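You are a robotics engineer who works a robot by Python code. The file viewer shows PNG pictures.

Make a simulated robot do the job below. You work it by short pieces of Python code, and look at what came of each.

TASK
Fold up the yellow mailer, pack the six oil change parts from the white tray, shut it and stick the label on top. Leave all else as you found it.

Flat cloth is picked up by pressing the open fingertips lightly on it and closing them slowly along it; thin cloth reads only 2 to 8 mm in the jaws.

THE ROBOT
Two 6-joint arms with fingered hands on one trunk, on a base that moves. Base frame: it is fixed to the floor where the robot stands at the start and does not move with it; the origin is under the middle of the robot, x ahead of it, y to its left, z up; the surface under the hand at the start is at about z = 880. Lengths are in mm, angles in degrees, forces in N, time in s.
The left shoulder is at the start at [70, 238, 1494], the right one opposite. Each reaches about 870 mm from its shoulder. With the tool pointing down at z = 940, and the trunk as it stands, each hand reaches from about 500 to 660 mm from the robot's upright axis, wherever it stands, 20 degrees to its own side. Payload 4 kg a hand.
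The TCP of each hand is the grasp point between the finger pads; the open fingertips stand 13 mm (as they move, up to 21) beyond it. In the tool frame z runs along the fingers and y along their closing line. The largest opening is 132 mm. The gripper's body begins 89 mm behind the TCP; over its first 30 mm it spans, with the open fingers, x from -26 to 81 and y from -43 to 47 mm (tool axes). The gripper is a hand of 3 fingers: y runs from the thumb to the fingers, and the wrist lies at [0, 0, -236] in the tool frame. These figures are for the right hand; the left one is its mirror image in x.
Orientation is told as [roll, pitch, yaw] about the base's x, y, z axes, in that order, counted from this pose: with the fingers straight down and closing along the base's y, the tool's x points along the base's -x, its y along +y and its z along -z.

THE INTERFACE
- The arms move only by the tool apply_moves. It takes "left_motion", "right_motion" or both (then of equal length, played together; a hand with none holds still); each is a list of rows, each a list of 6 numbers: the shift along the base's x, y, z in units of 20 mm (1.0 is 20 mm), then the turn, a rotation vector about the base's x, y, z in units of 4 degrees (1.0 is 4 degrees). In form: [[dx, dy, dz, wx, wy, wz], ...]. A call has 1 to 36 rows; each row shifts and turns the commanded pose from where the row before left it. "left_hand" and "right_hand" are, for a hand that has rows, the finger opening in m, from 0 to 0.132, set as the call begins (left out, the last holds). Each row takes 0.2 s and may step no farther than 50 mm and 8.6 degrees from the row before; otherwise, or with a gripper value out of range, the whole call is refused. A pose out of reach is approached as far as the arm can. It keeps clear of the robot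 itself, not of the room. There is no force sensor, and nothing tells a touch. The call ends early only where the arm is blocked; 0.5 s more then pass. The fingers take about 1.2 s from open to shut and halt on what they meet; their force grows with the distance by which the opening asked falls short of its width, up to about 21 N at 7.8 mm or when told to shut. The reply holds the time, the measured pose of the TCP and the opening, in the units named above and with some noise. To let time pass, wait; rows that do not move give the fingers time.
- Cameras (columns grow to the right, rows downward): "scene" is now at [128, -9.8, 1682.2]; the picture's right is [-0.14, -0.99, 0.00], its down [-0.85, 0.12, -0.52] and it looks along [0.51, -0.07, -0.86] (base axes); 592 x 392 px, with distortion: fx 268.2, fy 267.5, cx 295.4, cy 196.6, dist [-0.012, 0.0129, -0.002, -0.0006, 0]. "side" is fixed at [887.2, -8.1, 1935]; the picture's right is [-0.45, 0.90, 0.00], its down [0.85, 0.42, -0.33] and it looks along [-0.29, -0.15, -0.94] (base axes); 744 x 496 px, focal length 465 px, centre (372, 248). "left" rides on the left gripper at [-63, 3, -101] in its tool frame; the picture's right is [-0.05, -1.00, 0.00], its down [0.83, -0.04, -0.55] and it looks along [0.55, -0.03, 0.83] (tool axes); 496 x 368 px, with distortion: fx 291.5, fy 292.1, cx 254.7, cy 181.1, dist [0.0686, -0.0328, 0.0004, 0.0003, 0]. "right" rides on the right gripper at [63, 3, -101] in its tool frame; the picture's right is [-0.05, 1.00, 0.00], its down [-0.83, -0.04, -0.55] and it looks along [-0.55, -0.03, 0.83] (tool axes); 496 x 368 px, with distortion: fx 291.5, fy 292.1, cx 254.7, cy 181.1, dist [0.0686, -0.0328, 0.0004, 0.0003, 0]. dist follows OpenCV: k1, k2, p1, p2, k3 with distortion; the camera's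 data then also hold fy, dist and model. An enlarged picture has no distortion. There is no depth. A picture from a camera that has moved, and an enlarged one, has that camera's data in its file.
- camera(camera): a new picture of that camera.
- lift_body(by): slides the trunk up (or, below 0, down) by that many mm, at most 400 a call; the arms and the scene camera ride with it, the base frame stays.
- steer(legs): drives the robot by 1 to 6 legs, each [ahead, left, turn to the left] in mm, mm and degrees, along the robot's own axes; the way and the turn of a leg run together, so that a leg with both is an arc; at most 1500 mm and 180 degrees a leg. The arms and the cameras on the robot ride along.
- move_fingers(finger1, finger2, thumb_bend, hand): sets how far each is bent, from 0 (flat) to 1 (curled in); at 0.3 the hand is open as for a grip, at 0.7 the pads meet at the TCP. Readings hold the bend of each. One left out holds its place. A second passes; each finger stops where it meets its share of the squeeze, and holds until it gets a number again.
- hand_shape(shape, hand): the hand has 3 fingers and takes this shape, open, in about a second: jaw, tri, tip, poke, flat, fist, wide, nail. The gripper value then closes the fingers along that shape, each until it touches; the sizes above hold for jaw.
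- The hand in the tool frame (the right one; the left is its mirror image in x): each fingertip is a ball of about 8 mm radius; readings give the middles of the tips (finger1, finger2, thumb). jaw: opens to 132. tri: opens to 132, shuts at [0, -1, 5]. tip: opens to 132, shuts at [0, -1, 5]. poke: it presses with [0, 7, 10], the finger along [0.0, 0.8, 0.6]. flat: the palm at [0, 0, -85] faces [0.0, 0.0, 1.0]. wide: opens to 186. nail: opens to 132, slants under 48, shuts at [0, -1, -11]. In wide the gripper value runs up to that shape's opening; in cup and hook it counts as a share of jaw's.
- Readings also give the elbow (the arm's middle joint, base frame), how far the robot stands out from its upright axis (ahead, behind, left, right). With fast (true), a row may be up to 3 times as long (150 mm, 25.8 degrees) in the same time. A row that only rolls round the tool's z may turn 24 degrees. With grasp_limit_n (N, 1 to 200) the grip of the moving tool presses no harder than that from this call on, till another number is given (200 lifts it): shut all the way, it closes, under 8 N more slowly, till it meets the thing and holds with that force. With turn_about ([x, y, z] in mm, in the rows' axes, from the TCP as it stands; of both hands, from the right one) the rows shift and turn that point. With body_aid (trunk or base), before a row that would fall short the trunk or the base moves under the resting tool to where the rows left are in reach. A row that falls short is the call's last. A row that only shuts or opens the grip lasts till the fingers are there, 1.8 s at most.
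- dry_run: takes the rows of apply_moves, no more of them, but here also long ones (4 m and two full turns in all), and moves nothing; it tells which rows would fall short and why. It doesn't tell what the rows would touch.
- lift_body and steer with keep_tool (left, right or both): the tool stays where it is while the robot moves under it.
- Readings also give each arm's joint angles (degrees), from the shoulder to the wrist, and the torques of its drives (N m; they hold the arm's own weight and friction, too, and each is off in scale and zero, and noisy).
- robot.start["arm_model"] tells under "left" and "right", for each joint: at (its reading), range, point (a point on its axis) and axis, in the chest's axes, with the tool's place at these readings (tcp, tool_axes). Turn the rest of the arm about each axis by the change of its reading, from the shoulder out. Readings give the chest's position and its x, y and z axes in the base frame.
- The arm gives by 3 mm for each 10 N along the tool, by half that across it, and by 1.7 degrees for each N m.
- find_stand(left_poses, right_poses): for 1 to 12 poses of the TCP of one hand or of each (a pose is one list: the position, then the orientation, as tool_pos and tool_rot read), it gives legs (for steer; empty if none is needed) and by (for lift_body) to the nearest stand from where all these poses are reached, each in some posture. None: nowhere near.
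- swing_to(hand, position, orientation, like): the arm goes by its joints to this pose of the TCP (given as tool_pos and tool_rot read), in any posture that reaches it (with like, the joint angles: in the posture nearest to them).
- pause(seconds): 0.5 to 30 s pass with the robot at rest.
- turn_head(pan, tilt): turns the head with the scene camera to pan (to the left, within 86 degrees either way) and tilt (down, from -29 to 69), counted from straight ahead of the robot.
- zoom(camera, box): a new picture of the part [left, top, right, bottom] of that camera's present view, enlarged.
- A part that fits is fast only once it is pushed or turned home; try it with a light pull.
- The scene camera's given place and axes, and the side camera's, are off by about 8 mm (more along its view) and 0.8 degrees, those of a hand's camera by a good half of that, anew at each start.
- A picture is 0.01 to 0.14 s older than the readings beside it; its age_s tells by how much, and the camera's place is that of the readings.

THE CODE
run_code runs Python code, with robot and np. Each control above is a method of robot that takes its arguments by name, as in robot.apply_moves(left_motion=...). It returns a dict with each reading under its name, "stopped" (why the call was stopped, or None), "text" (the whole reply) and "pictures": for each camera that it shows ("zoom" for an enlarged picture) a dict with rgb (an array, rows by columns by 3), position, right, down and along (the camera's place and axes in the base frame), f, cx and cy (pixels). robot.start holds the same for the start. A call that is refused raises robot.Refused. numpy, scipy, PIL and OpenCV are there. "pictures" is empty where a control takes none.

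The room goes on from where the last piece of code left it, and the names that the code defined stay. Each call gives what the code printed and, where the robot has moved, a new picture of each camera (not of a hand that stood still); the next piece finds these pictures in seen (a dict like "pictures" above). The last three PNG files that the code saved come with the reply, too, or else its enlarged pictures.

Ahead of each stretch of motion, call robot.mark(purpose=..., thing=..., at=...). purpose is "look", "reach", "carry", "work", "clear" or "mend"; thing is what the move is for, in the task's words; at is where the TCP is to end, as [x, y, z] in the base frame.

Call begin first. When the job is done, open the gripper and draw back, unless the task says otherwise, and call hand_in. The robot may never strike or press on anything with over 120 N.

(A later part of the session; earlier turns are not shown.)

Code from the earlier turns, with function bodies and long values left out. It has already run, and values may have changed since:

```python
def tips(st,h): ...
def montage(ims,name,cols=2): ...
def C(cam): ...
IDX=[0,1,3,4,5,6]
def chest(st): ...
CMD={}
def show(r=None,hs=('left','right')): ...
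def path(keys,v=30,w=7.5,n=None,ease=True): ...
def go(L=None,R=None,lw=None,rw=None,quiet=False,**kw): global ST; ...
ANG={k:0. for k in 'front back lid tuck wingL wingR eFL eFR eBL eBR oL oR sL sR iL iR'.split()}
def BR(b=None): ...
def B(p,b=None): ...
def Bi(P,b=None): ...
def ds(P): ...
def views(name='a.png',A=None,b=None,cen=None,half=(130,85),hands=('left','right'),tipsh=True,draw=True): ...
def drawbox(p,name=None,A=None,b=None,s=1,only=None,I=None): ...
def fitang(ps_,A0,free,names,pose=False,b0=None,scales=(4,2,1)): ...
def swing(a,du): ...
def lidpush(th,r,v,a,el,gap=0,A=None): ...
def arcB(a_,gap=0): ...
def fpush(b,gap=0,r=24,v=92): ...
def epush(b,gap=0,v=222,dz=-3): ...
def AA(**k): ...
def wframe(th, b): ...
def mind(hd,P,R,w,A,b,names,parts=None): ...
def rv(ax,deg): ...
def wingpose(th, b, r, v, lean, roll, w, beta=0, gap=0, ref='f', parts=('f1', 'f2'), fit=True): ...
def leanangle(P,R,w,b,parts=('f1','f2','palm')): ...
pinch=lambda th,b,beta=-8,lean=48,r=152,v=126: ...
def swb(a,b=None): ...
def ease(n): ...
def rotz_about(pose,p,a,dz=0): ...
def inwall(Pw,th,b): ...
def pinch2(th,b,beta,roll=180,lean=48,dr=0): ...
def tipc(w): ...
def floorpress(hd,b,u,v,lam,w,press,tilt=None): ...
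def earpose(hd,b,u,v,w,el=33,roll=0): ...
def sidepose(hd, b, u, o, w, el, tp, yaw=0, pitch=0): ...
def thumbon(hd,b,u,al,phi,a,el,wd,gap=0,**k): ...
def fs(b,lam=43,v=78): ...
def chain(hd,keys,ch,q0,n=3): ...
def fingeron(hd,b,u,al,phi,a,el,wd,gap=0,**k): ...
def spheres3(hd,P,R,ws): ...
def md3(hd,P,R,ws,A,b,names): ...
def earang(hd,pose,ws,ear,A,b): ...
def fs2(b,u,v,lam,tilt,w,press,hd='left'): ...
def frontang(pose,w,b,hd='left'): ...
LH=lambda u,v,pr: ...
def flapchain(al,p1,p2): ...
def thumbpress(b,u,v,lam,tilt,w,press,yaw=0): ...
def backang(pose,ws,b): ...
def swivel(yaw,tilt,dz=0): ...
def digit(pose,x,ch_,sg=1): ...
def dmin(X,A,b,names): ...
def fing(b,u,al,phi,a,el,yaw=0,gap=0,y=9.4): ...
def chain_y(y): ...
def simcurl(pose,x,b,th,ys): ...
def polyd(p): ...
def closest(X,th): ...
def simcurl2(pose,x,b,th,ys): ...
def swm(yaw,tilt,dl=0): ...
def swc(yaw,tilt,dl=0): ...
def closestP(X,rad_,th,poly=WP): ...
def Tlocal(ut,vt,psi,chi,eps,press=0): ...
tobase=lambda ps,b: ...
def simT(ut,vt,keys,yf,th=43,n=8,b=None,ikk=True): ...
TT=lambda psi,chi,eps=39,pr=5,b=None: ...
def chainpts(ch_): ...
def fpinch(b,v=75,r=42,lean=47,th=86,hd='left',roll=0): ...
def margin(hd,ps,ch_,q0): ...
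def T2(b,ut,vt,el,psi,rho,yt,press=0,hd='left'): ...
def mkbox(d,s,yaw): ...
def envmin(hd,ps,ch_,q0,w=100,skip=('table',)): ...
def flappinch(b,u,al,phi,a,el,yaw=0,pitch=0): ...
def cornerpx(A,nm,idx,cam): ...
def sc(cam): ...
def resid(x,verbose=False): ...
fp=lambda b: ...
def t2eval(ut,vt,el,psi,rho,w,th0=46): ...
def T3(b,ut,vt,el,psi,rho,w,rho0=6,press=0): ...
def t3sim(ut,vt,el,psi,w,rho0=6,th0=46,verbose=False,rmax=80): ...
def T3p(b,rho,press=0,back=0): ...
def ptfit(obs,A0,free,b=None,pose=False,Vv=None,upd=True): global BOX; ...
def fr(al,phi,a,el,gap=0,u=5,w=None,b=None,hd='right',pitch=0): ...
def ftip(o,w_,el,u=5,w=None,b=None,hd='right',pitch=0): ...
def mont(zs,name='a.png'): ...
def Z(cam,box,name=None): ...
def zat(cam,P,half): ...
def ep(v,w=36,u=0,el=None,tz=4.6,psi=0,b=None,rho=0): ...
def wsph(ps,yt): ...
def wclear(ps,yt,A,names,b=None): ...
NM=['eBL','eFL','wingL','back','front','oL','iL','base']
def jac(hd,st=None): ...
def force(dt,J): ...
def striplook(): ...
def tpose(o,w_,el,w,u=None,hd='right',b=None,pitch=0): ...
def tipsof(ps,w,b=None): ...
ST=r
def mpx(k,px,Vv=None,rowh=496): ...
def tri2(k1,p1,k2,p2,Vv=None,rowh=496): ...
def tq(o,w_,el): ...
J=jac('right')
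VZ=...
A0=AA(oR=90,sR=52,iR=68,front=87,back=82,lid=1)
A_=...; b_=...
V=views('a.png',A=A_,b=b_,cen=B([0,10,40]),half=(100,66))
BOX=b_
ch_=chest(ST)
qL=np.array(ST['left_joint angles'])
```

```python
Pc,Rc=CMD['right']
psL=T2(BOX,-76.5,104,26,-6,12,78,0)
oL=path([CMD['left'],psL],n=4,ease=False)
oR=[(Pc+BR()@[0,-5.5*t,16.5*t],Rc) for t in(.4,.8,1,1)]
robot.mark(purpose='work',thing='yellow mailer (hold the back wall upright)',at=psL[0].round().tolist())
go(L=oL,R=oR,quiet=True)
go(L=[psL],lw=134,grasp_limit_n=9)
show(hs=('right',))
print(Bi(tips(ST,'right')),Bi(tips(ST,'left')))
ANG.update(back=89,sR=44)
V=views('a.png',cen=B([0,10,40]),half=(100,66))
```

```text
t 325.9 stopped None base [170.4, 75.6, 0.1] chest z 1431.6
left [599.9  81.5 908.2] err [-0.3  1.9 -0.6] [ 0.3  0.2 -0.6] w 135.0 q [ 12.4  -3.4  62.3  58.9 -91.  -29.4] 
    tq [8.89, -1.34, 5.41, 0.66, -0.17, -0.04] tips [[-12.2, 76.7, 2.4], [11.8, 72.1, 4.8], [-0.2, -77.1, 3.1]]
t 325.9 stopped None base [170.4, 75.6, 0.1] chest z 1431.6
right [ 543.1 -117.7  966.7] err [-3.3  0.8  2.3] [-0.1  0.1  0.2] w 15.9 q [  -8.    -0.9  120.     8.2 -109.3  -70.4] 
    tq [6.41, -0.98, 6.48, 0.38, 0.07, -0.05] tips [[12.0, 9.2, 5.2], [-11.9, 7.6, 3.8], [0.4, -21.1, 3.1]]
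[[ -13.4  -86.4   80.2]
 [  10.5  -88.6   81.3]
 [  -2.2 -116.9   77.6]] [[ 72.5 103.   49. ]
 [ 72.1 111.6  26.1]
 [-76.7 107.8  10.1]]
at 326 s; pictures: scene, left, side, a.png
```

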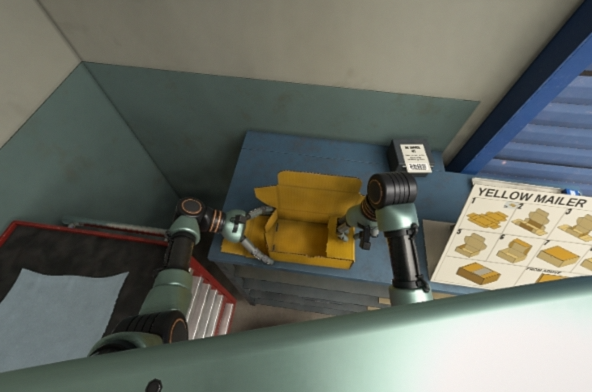

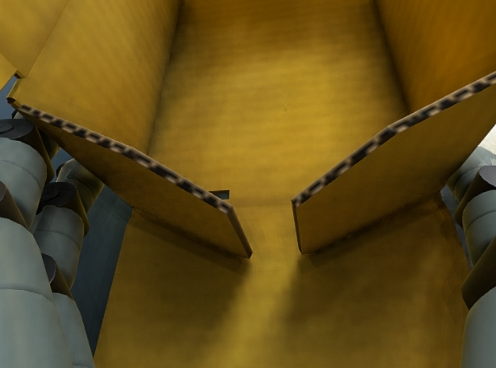

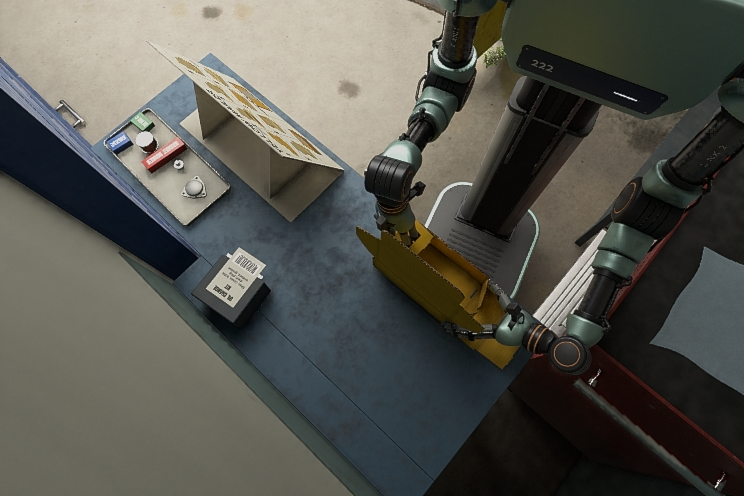

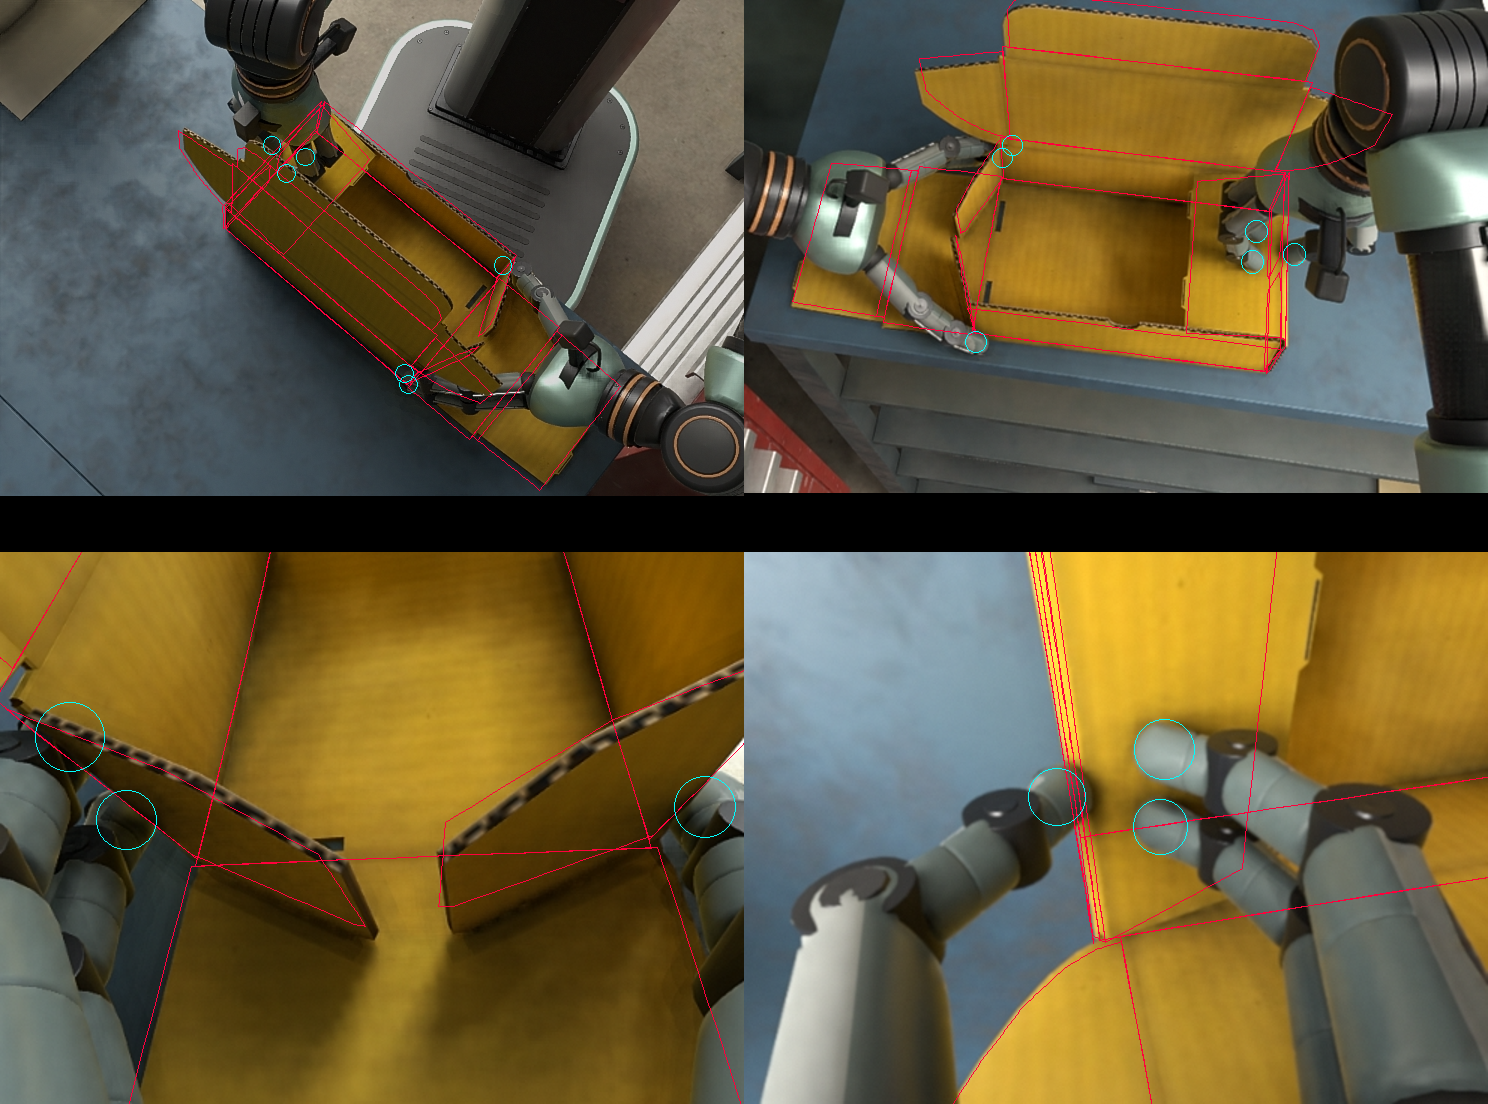

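```python
VZ=dict(scene=zat('scene',B([-55,-105,60]),11),side=zat('side',B([-64,-108,68]),14),r2=zat('right',B([0,-111,72]),50),r3=zat('right',B([64,-106,69]),25))
mont(list(VZ.values()))
```

```text
at 326 s; pictures: a.png
```

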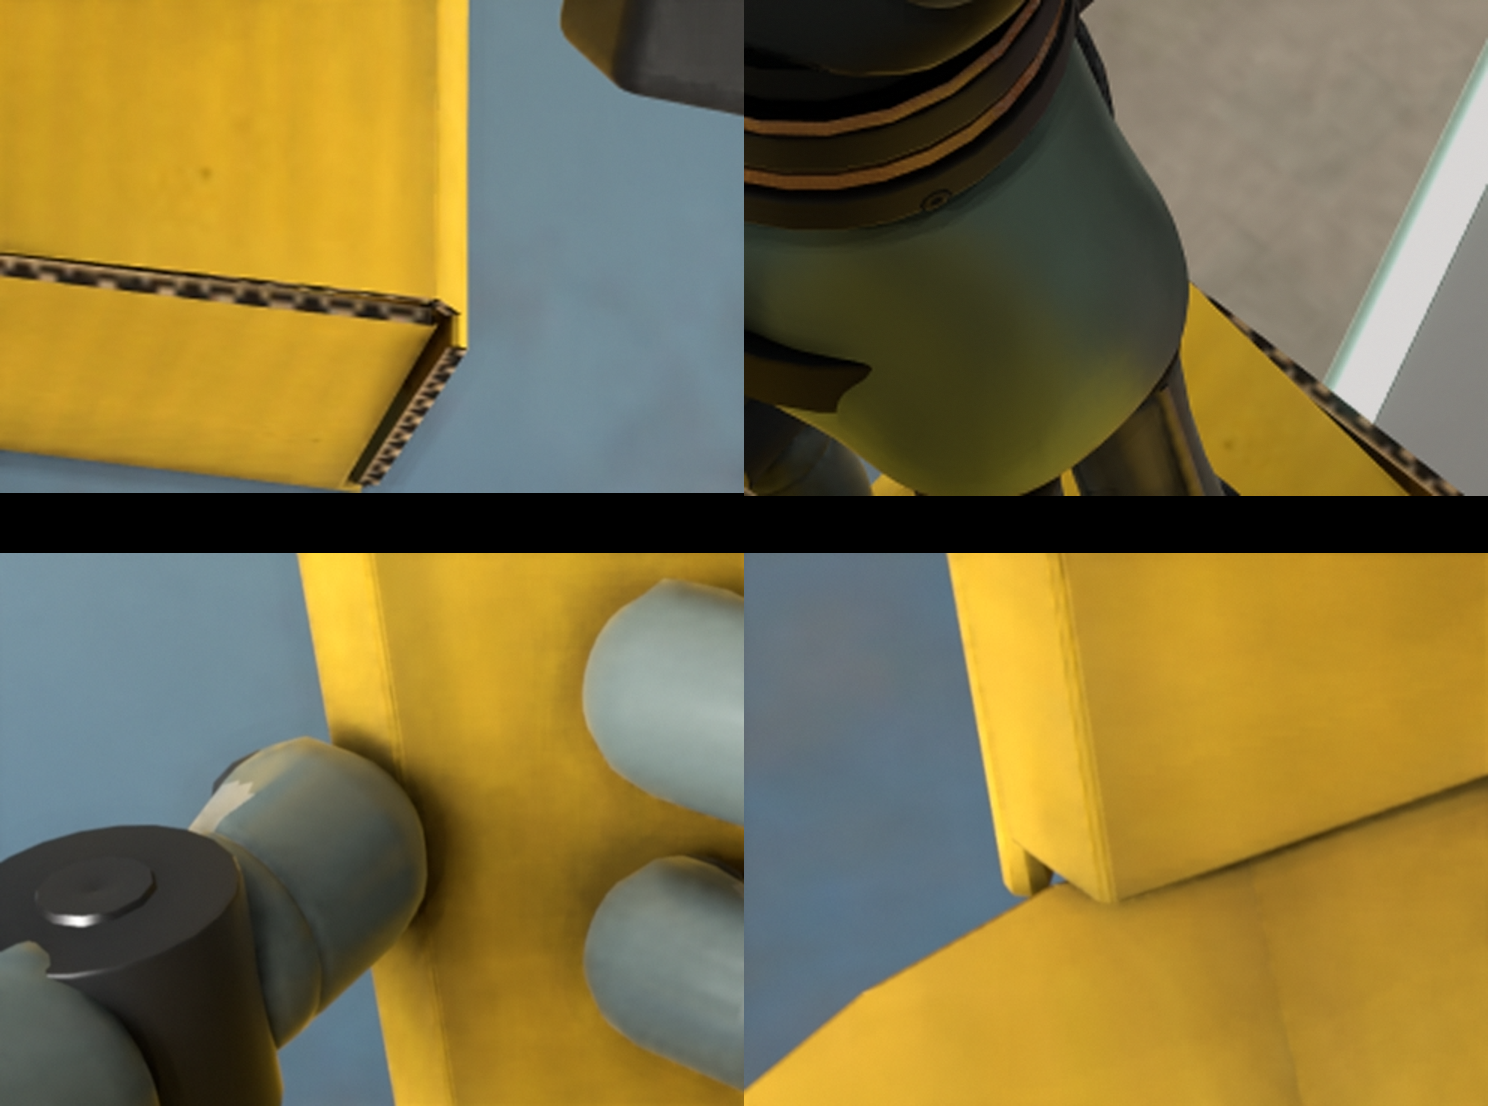

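```python
BOX=dict(c=BOX['c']+BR()@[-1.5,0,0],yaw=BOX['yaw']+0.75)
for psi in(-1,-2,-3):
    psL=T2(BOX,-75,117,26,psi,13,76,5.5)
    print(psi,[Bi(digit(psL,x_,chain_y(76),sg)[0]).round(1) for x_,sg in((-12,1),(12,1),(0,-1))],envmin('left',psL,ch_,qL)[:3],wclear(psL,76,AA(front=87,back=89),NM))
psL=T2(BOX,-75,117,26,-2,13,76,5.5)
up_=(psL[0]+[0,0,4],psL[1])
go(L=[CMD['left'],up_,psL],lw=152,quiet=True)
print(Bi(tips(ST,'left')))
go(L=[psL],lw=132,grasp_limit_n=7.5)
print(Bi(tips(ST,'right')),Bi(tips(ST,'left')))
VZ=dict(scene=zat('scene',B([-55,-105,60]),11),s2=zat('scene',B([-55,115,20]),16),left=C('left'),r3=zat('right',B([64,-106,69]),25))
mont(list(VZ.values()))
```

```text
-1 [array([ 70.7, 100.2,  45.6]), array([ 75.9, 110.5,  24.6]), array([-75. , 117.8,   4.4])] (7, 25, 'chest') [(-9.9, 'back', 'f1', 23), (-2.1, 'back', 'f2', 26), (-1.1, 'oL', 'th', 26)]
-2 [array([ 71. , 102.7,  45.6]), array([ 76. , 113.2,  24.6]), array([-75. , 117.8,   4.4])] (7, 23, 'chest') [(-9.4, 'back', 'f1', 24), (-1.0, 'back', 'f2', 26), (-1.1, 'oL', 'th', 26)]
-3 [array([ 71.2, 105.3,  45.6]), array([ 76.1, 115.8,  24.6]), array([-75. , 117.8,   4.4])] (8, 21, 'chest') [(-8.4, 'back', 'f1', 25), (0.4, 'back', 'f2', 0), (-1.1, 'oL', 'th', 26)]
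[[ 77.5 108.   51.6]
 [ 73.5 113.7  25.7]
 [-82.6 122.2   7.3]]
t 328.6 stopped None base [170.4, 75.6, 0.1] chest z 1431.3
left [595.7  88.1 905.2] err [-3.   0.6  1.1] [ 0.3  0.8 -0.6] w 140.5 q [ 15.3  -2.8  57.7  58.4 -93.4 -32.9] 
    tq [8.86, -0.44, 4.44, 0.02, 0.89, -0.43] tips [[-12.2, 80.9, 1.1], [12.6, 70.9, 5.3], [-0.3, -78.5, 2.3]]
[[ -12.7  -86.3   80.2]
 [  11.1  -88.8   81.3]
 [  -2.  -116.9   77.6]] [[ 72.9 103.5  47.8]
 [ 68.1 111.2  22.3]
 [-80.8 119.6   7. ]]
at 330 s; pictures: scene, left, side, a.png
```

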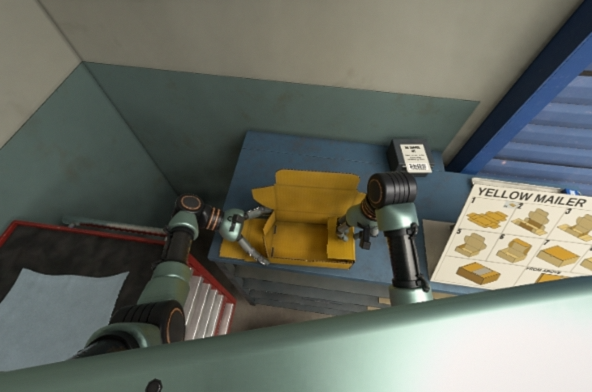

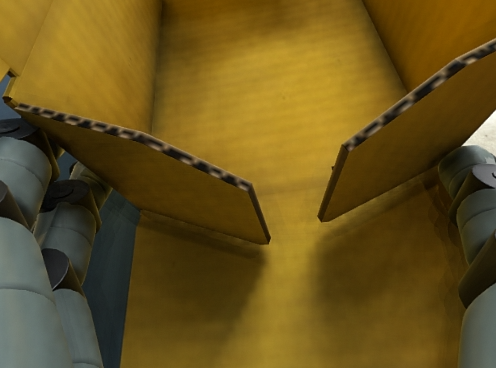

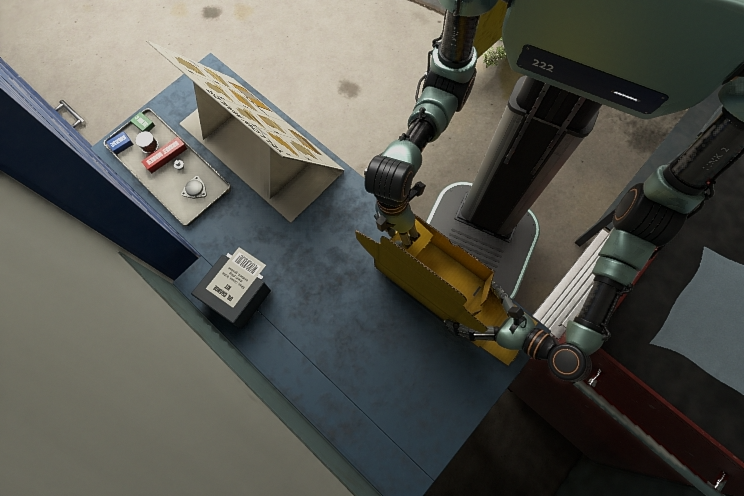

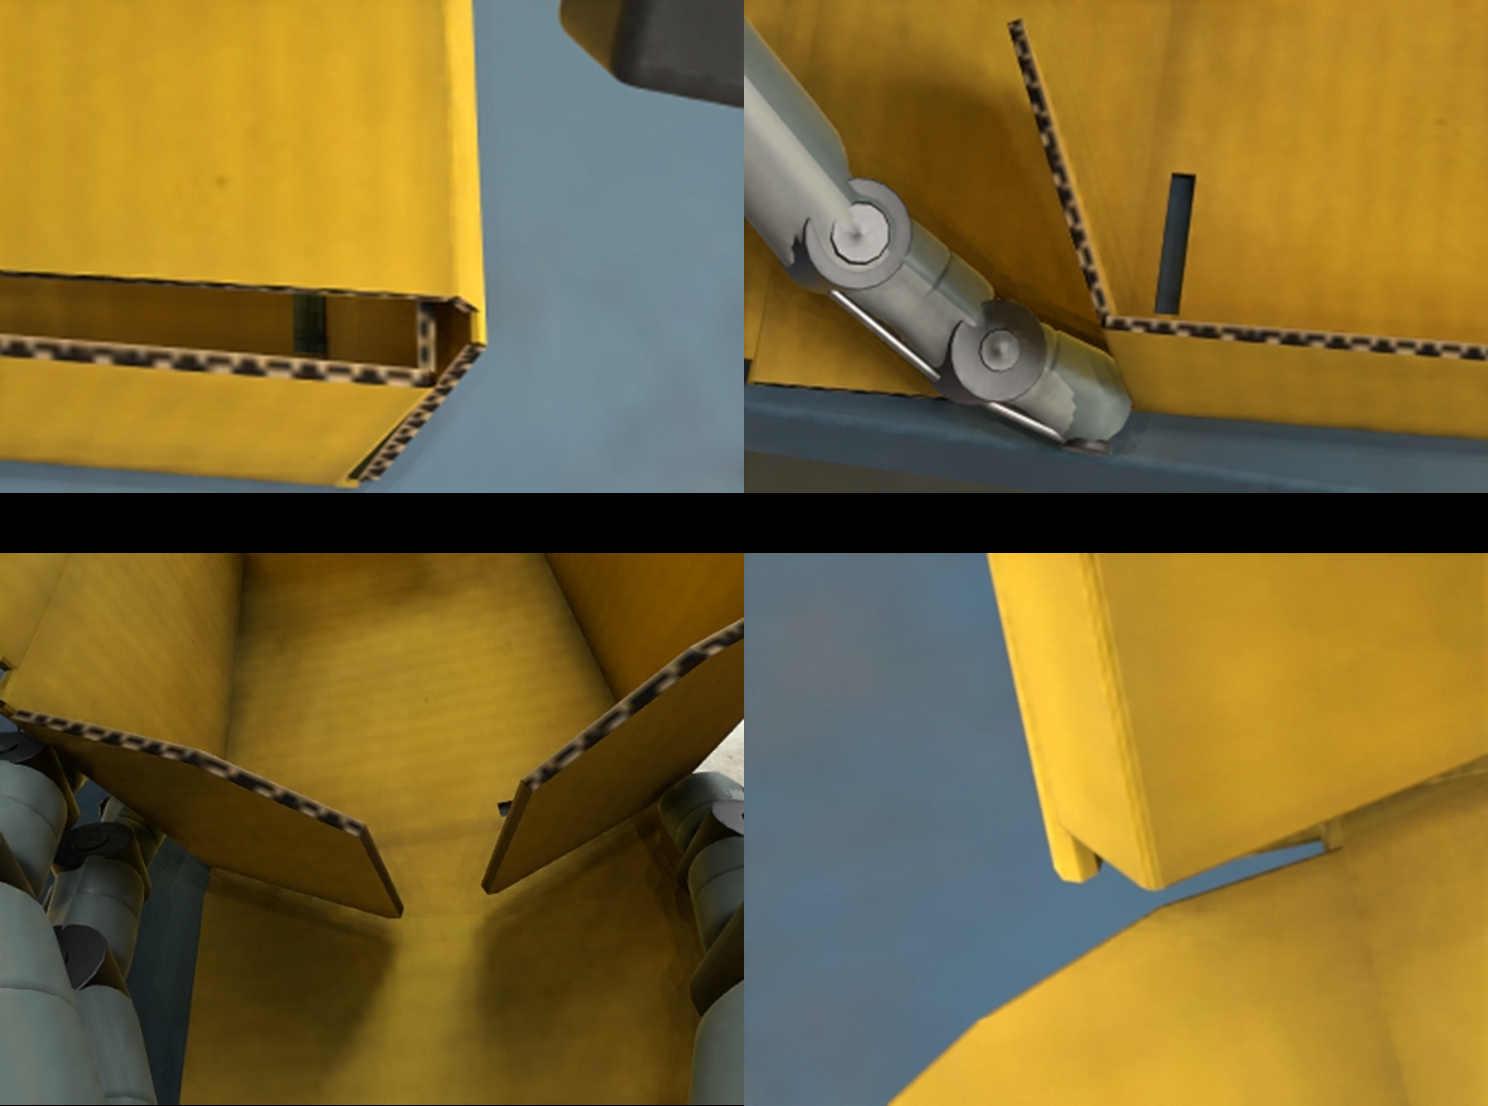

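```python
A0=AA(oR=87,sR=42,iR=68,front=85,back=88,lid=1)
V=views('a.png',A=A0,cen=B([0,0,40]),half=(115,75),draw=False,tipsh=False)
A_,b_=fitang([V['side'],V['scene']],A0,['back','front'],['lid','tuck','wingR','wingL','iL','oL','front'],pose=True,b0=dict(c=BOX['c']+BR()@[-6,0,0],yaw=BOX['yaw']+3),scales=(5,3,2,1))
print(Bi(b_['c']),b_['yaw']-BOX['yaw'],ds(b_['c']))
V=views('a.png',A=A_,b=b_,cen=B([0,10,40]),half=(100,66))
print(Bi(tips(ST,'left'),b_),Bi(tips(ST,'right'),b_))
```

```text
{'back': 88.0, 'front': 73.7} [564.7 -19.3 -12.8] inliers 0.55
[-6.   4.1  0. ] 2.2663650896002174 [ 81.4 288.  882.8]
[[ 82.8  96.2  47.8]
 [ 78.3 104.1  22.3]
 [-70.2 118.4   7. ]] [[ -10.3  -90.1   80.2]
 [  13.4  -93.5   81.3]
 [  -0.7 -121.1   77.6]]
at 330 s; pictures: a.png
```

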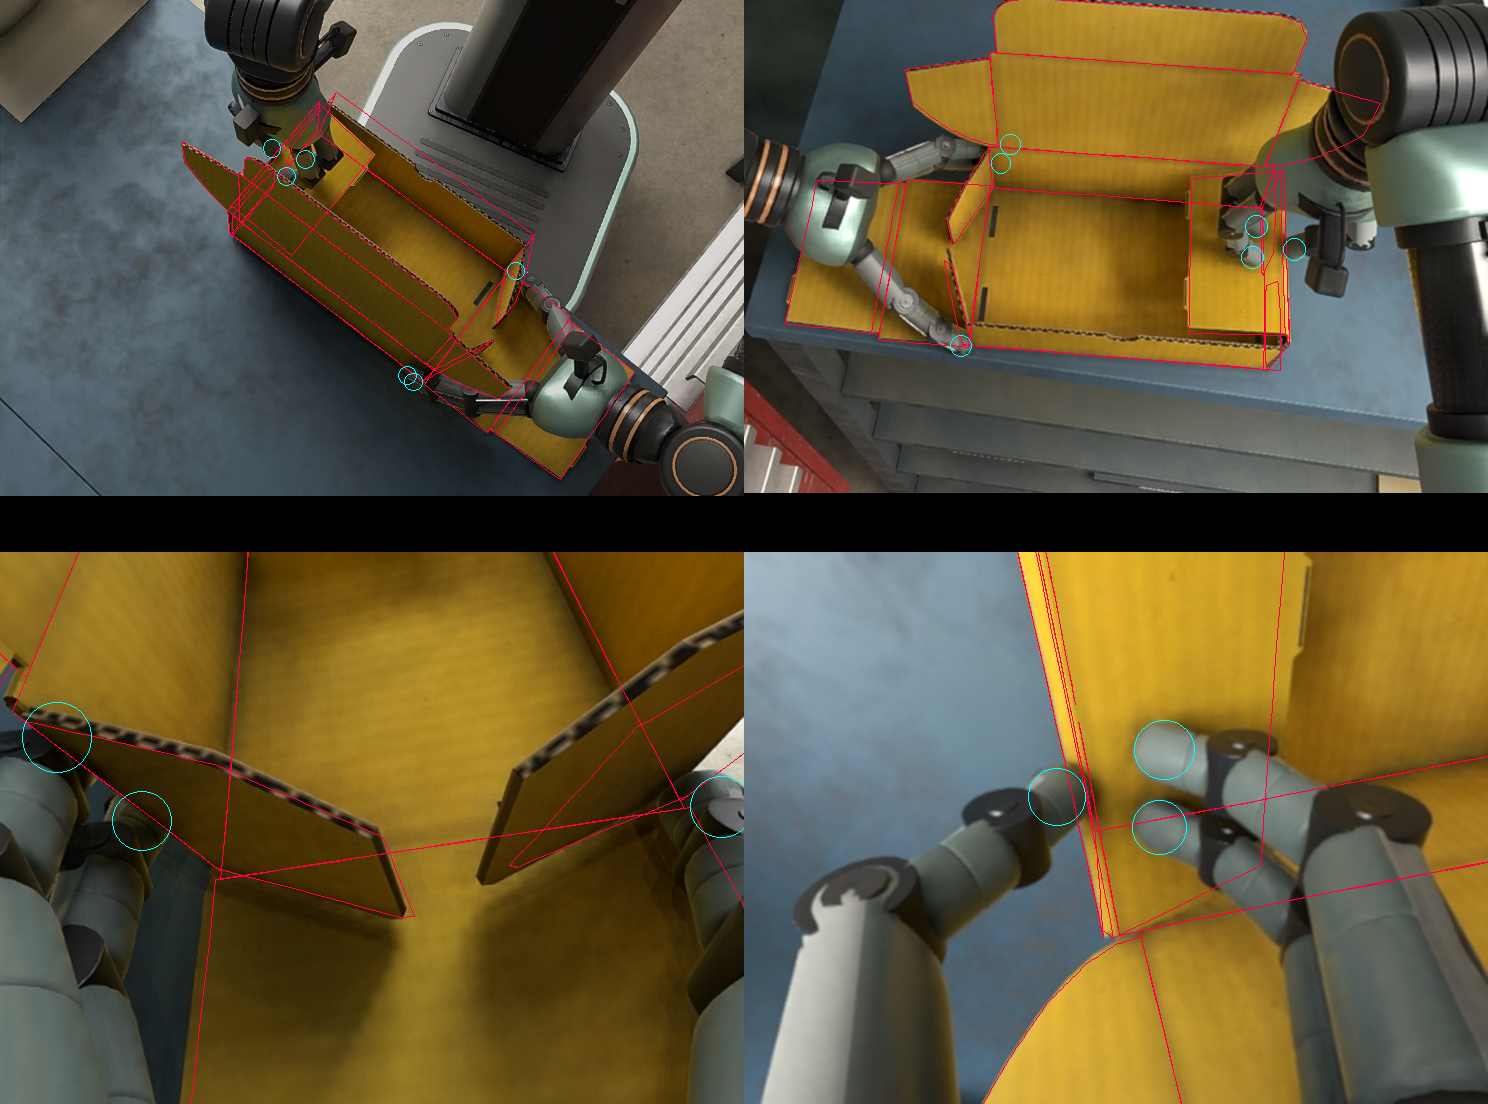

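```python
BOX=b_;ANG.update(A_,front=85)
Pc,Rc=CMD['right'];TH=np.array([0.4,-21.1,3.1])
Tc=Bi(Pc+Rc@TH);Ta=Bi(tips(ST,'right')[2]);offs=Tc-Ta;print(offs, np.degrees(np.arcsin(-Rc[2,2])))
def tq(v_,w_,el): 
    p_=np.array([0,v_,w_])+offs
    return sidepose('right',BOX,p_[0],-p_[1],p_[2],el,TH)
go(R=[tq(-117.5,78.3,81),tq(-113.5,81,81),tq(-109.5,82,81),tq(-105.5,81,81)])
print(Bi(tips(ST,'right')),Bi(tips(ST,'left')))
ANG.update(oR=90)
VZ=dict(scene=zat('scene',B([-35,-105,60]),15),s2=zat('scene',B([-55,115,20]),16),r2=zat('right',B([0,-109,72]),50),r3=zat('right',B([64,-106,69]),25))
montage([drawbox(p,None,None,None,744/p['rgb'].shape[1]) for p in VZ.values()],'a.png')
```

```text
[ 3.   0.  -2.4] 81.00000000000003
t 330.9 stopped None base [170.4, 75.5, 0.1] chest z 1431.8
right [ 547.2 -105.1  972.3] err [-1.9 -2.   4.5] [-0.6  0.2  0.5] w 16.7 q [  -6.3   -5.5  119.4    3.  -111.4  -77.1] 
    tq [6.38, -4.43, 4.27, 0.93, 0.31, -0.06] tips [[12.0, 9.2, 5.2], [-11.9, 7.6, 3.8], [-0.3, -24.3, 4.1]]
[[ -10.2  -77.8   85.7]
 [  13.8  -79.4   86.8]
 [   2.4 -111.    81.9]] [[ 78.5  93.4  45.6]
 [ 77.7 104.2  22.6]
 [-67.5 117.5   7.4]]
at 331 s; pictures: scene, right, side, a.png
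```

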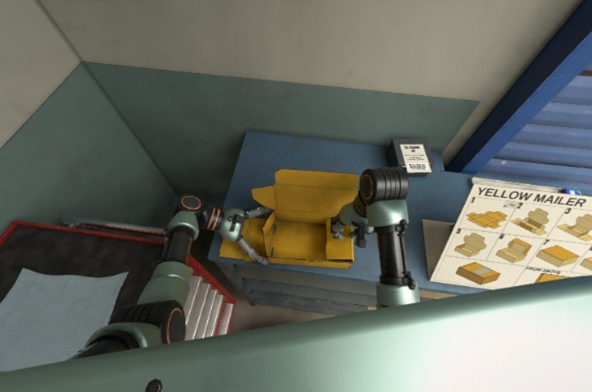

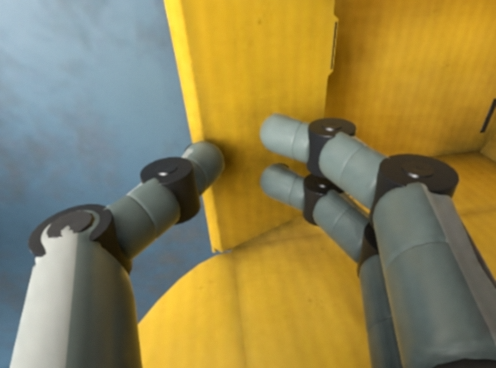

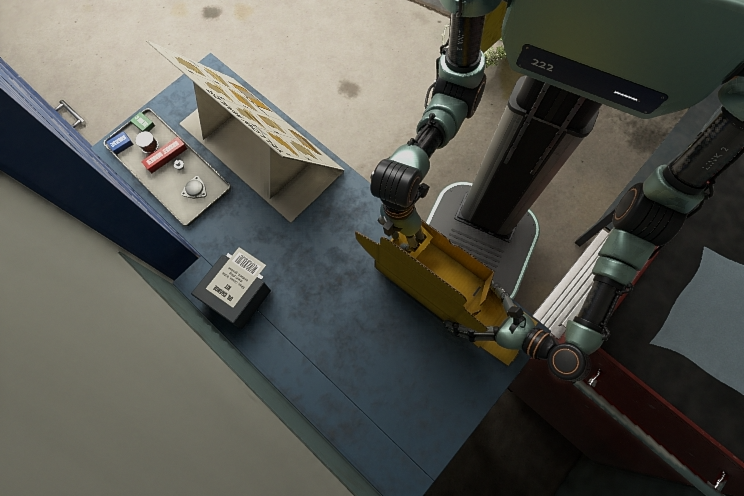

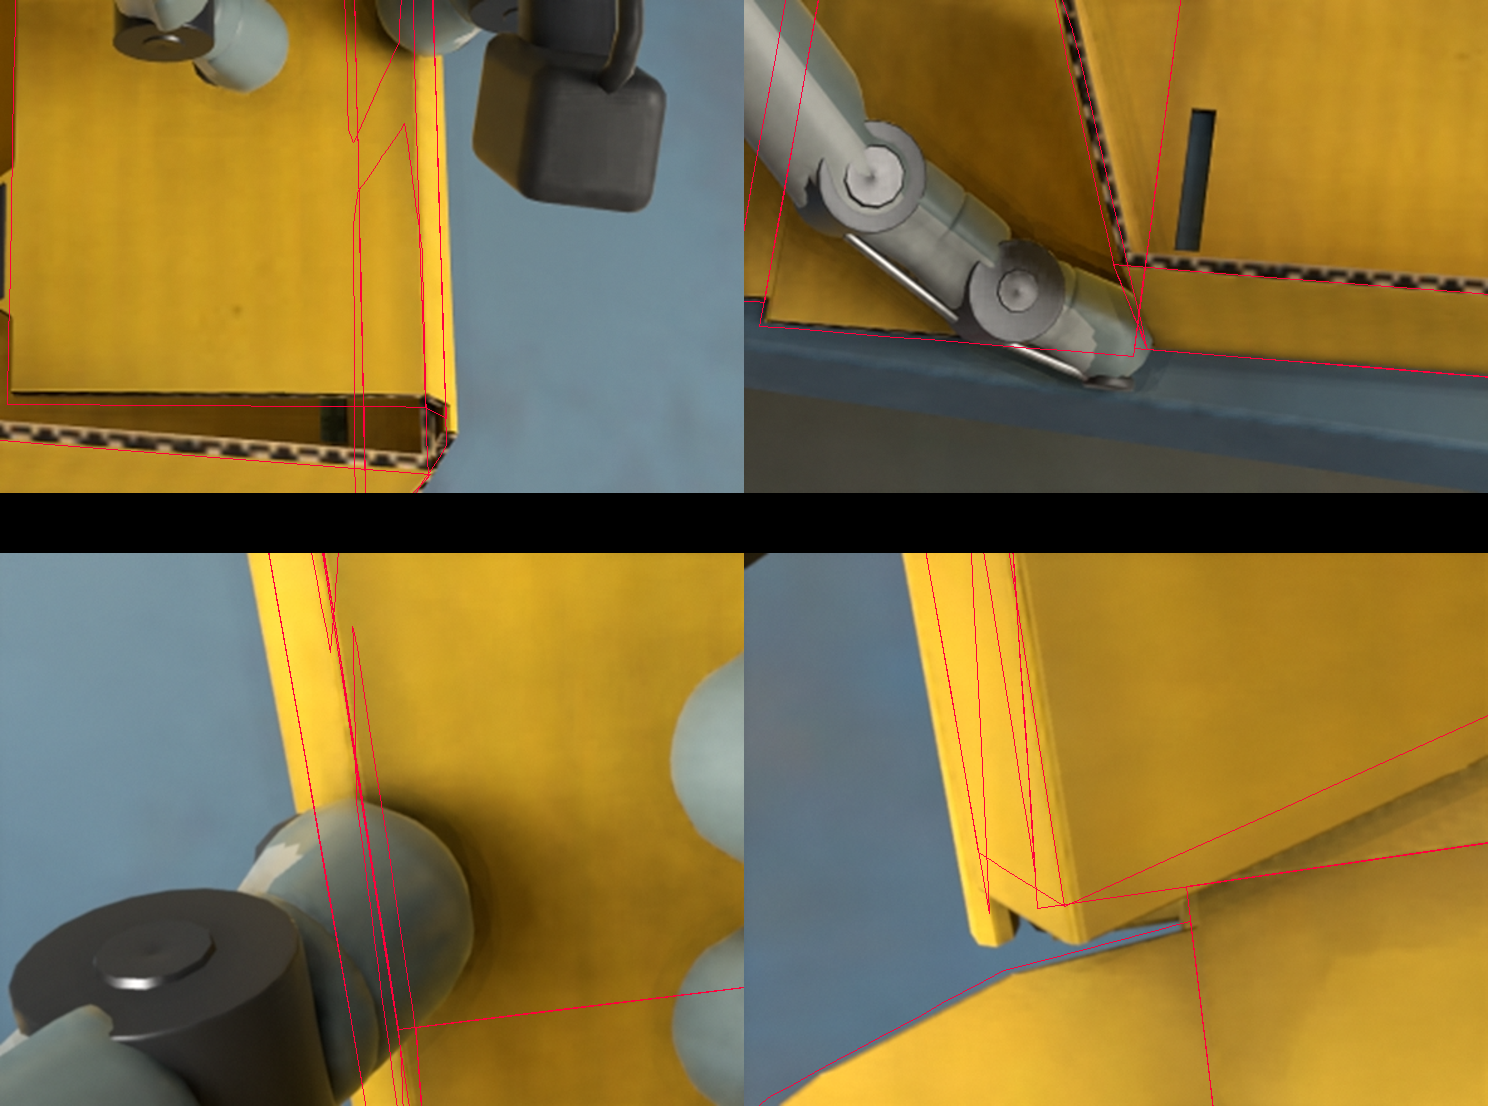

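```python
V=views('a.png',draw=False,tipsh=False)
striplook()
```

```text
at 331 s; pictures: a.png
```

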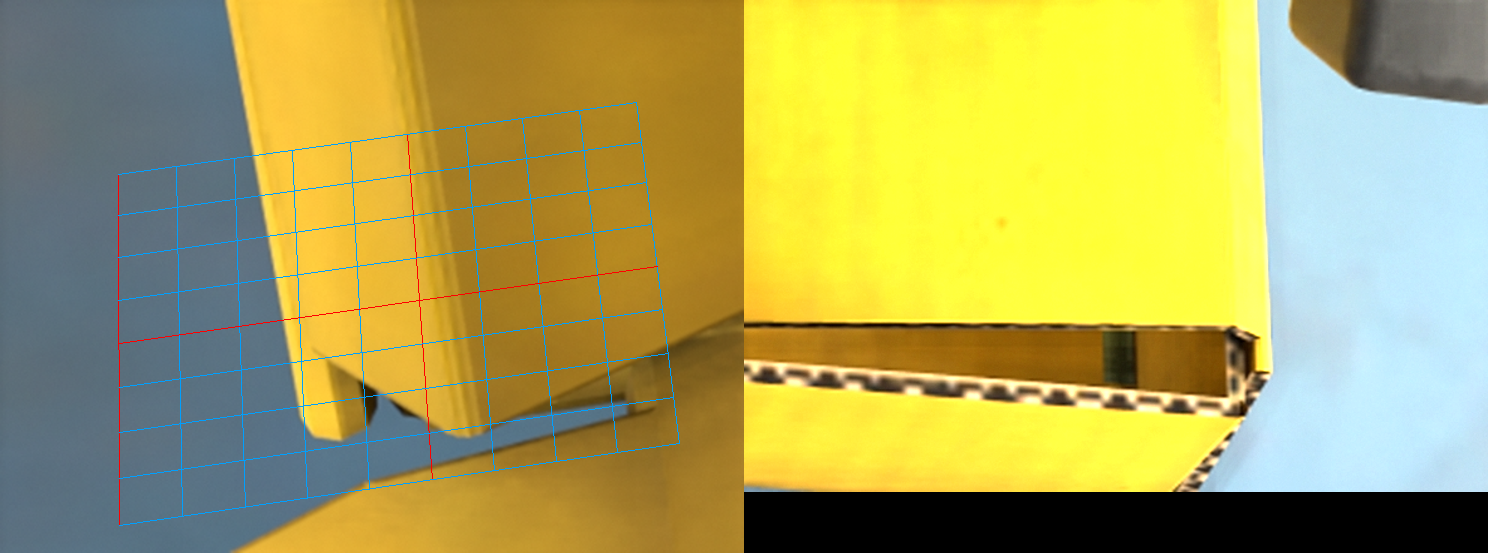

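```python
V=views('a.png',draw=False,tipsh=False)
print(offs, TH)
print(Bi(tips(ST,'right')))
print(Bi(tips(ST,'left')))
```

```text
[ 3.   0.  -2.4] [  0.4 -21.1   3.1]
[[ -10.2  -77.8   85.7]
 [  13.8  -79.4   86.8]
 [   2.4 -111.    81.9]]
[[ 78.5  93.4  45.6]
 [ 77.7 104.2  22.6]
 [-67.5 117.5   7.4]]
at 331 s; pictures: a.png
```

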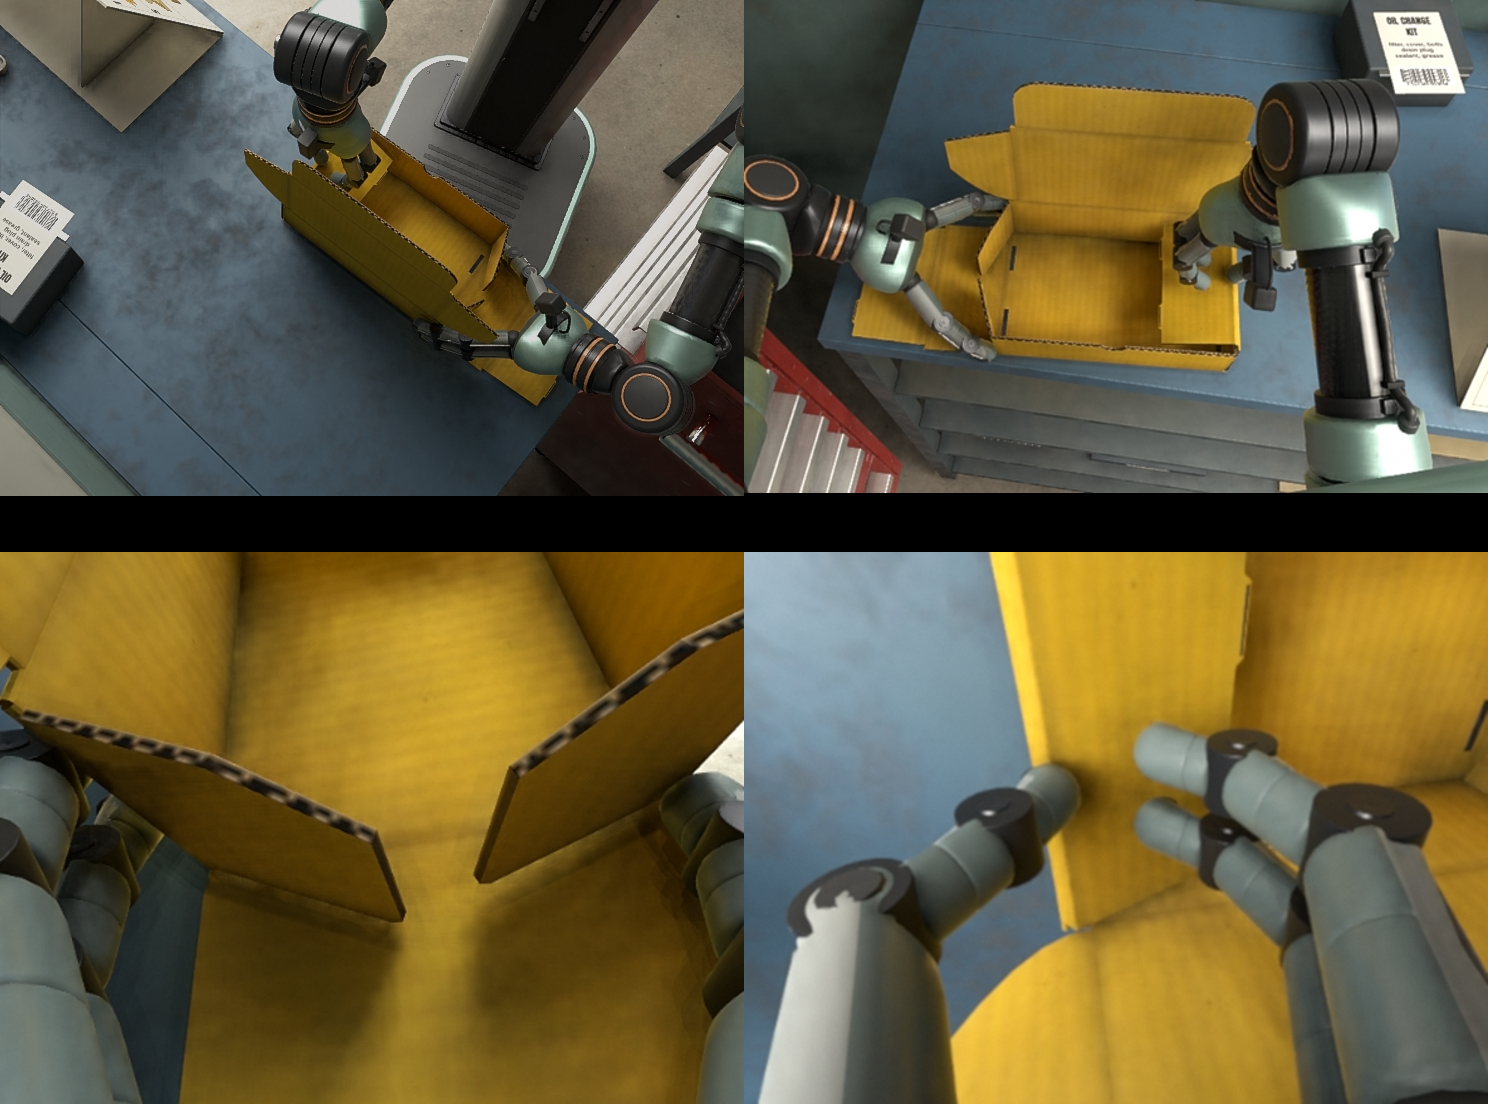

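```python
robot.mark(purpose='work',thing='yellow mailer: right side wall, press its top down',at=[round(float(x)) for x in tq(-106,72,81)[0]])
go(R=[tq(-105.8,83.5,81),tq(-105.8,83.5,81),tq(-105.8,80,81),tq(-105.8,76,81),tq(-105.8,73,81)])
print(Bi(tips(ST,'right')))
def look2():
    mont([zat('right',B([40,-106,69]),45),zat('scene',B([0,-90,50]),35)])
look2()
```

```text
t 332.4 stopped None base [170.4, 75.6, 0.1] chest z 1431.6
right [ 546.5 -102.9  963.5] err [-2.5  0.5  3.7] [-0.4  0.3  0.5] w 14.4 q [  -6.9   -5.4  118.2    3.1 -109.6  -77.2] 
    tq [5.89, -1.67, 6.0, 0.12, -0.02, 0.03] tips [[12.0, 9.2, 5.2], [-11.9, 7.6, 3.8], [0.2, -16.1, 0.7]]
[[ -11.3  -75.8   77. ]
 [  12.6  -77.4   78. ]
 [   0.7 -101.4   77.6]]
at 333 s; pictures: scene, right, side, a.png
```

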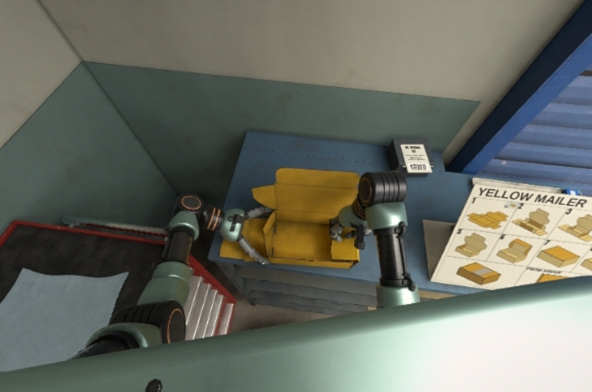

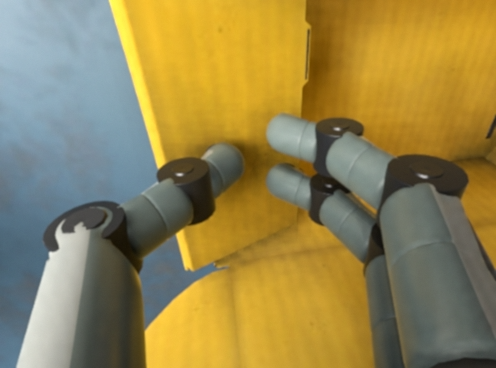

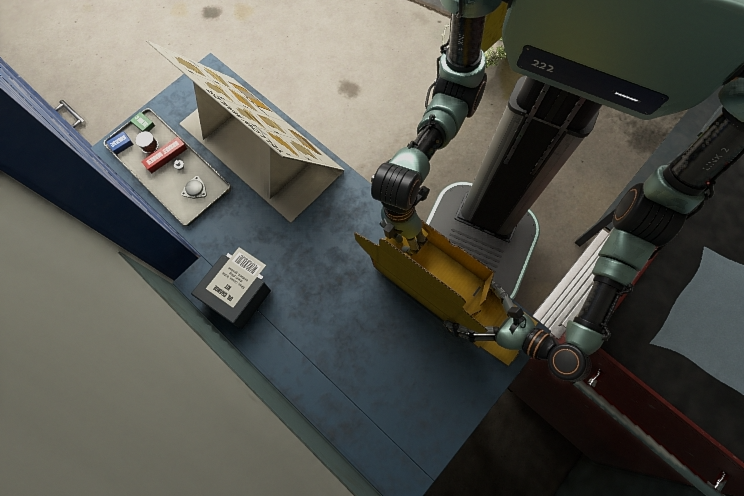

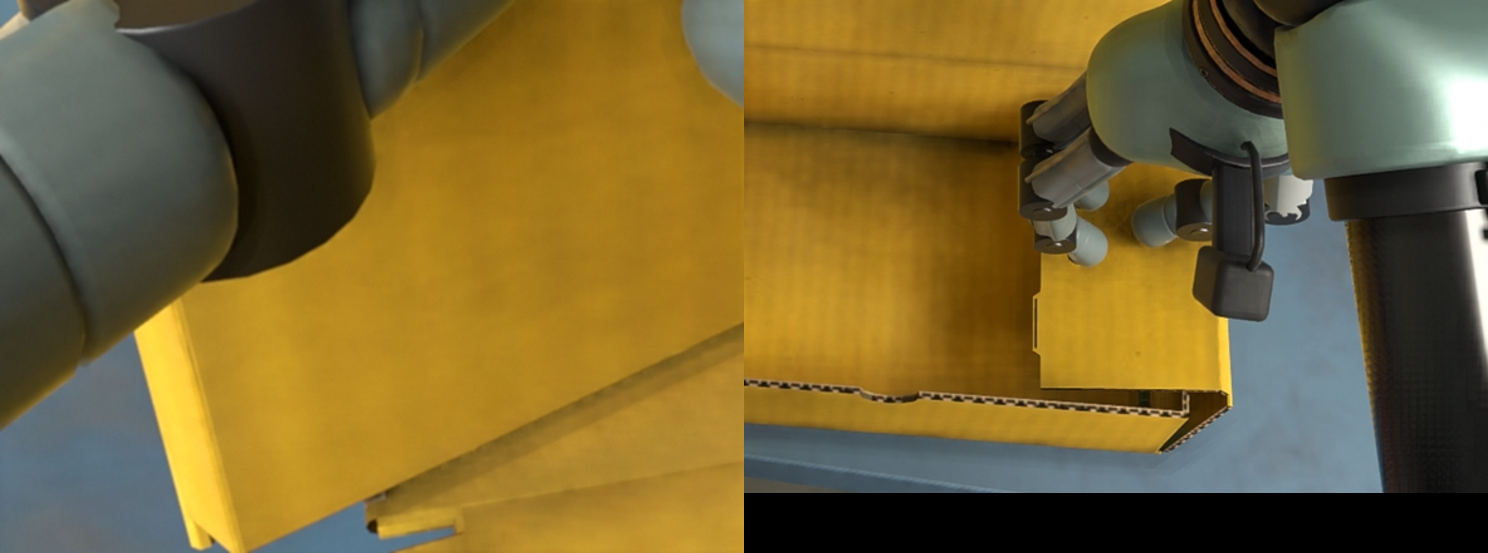

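```python
A=AA(oR=80,sR=50,iR=65)
V=views('a.png',A=A,cen=B([0,-90,50]),half=(60,40),hands=('right','left'))
```

```text
at 333 s; pictures: a.png
```

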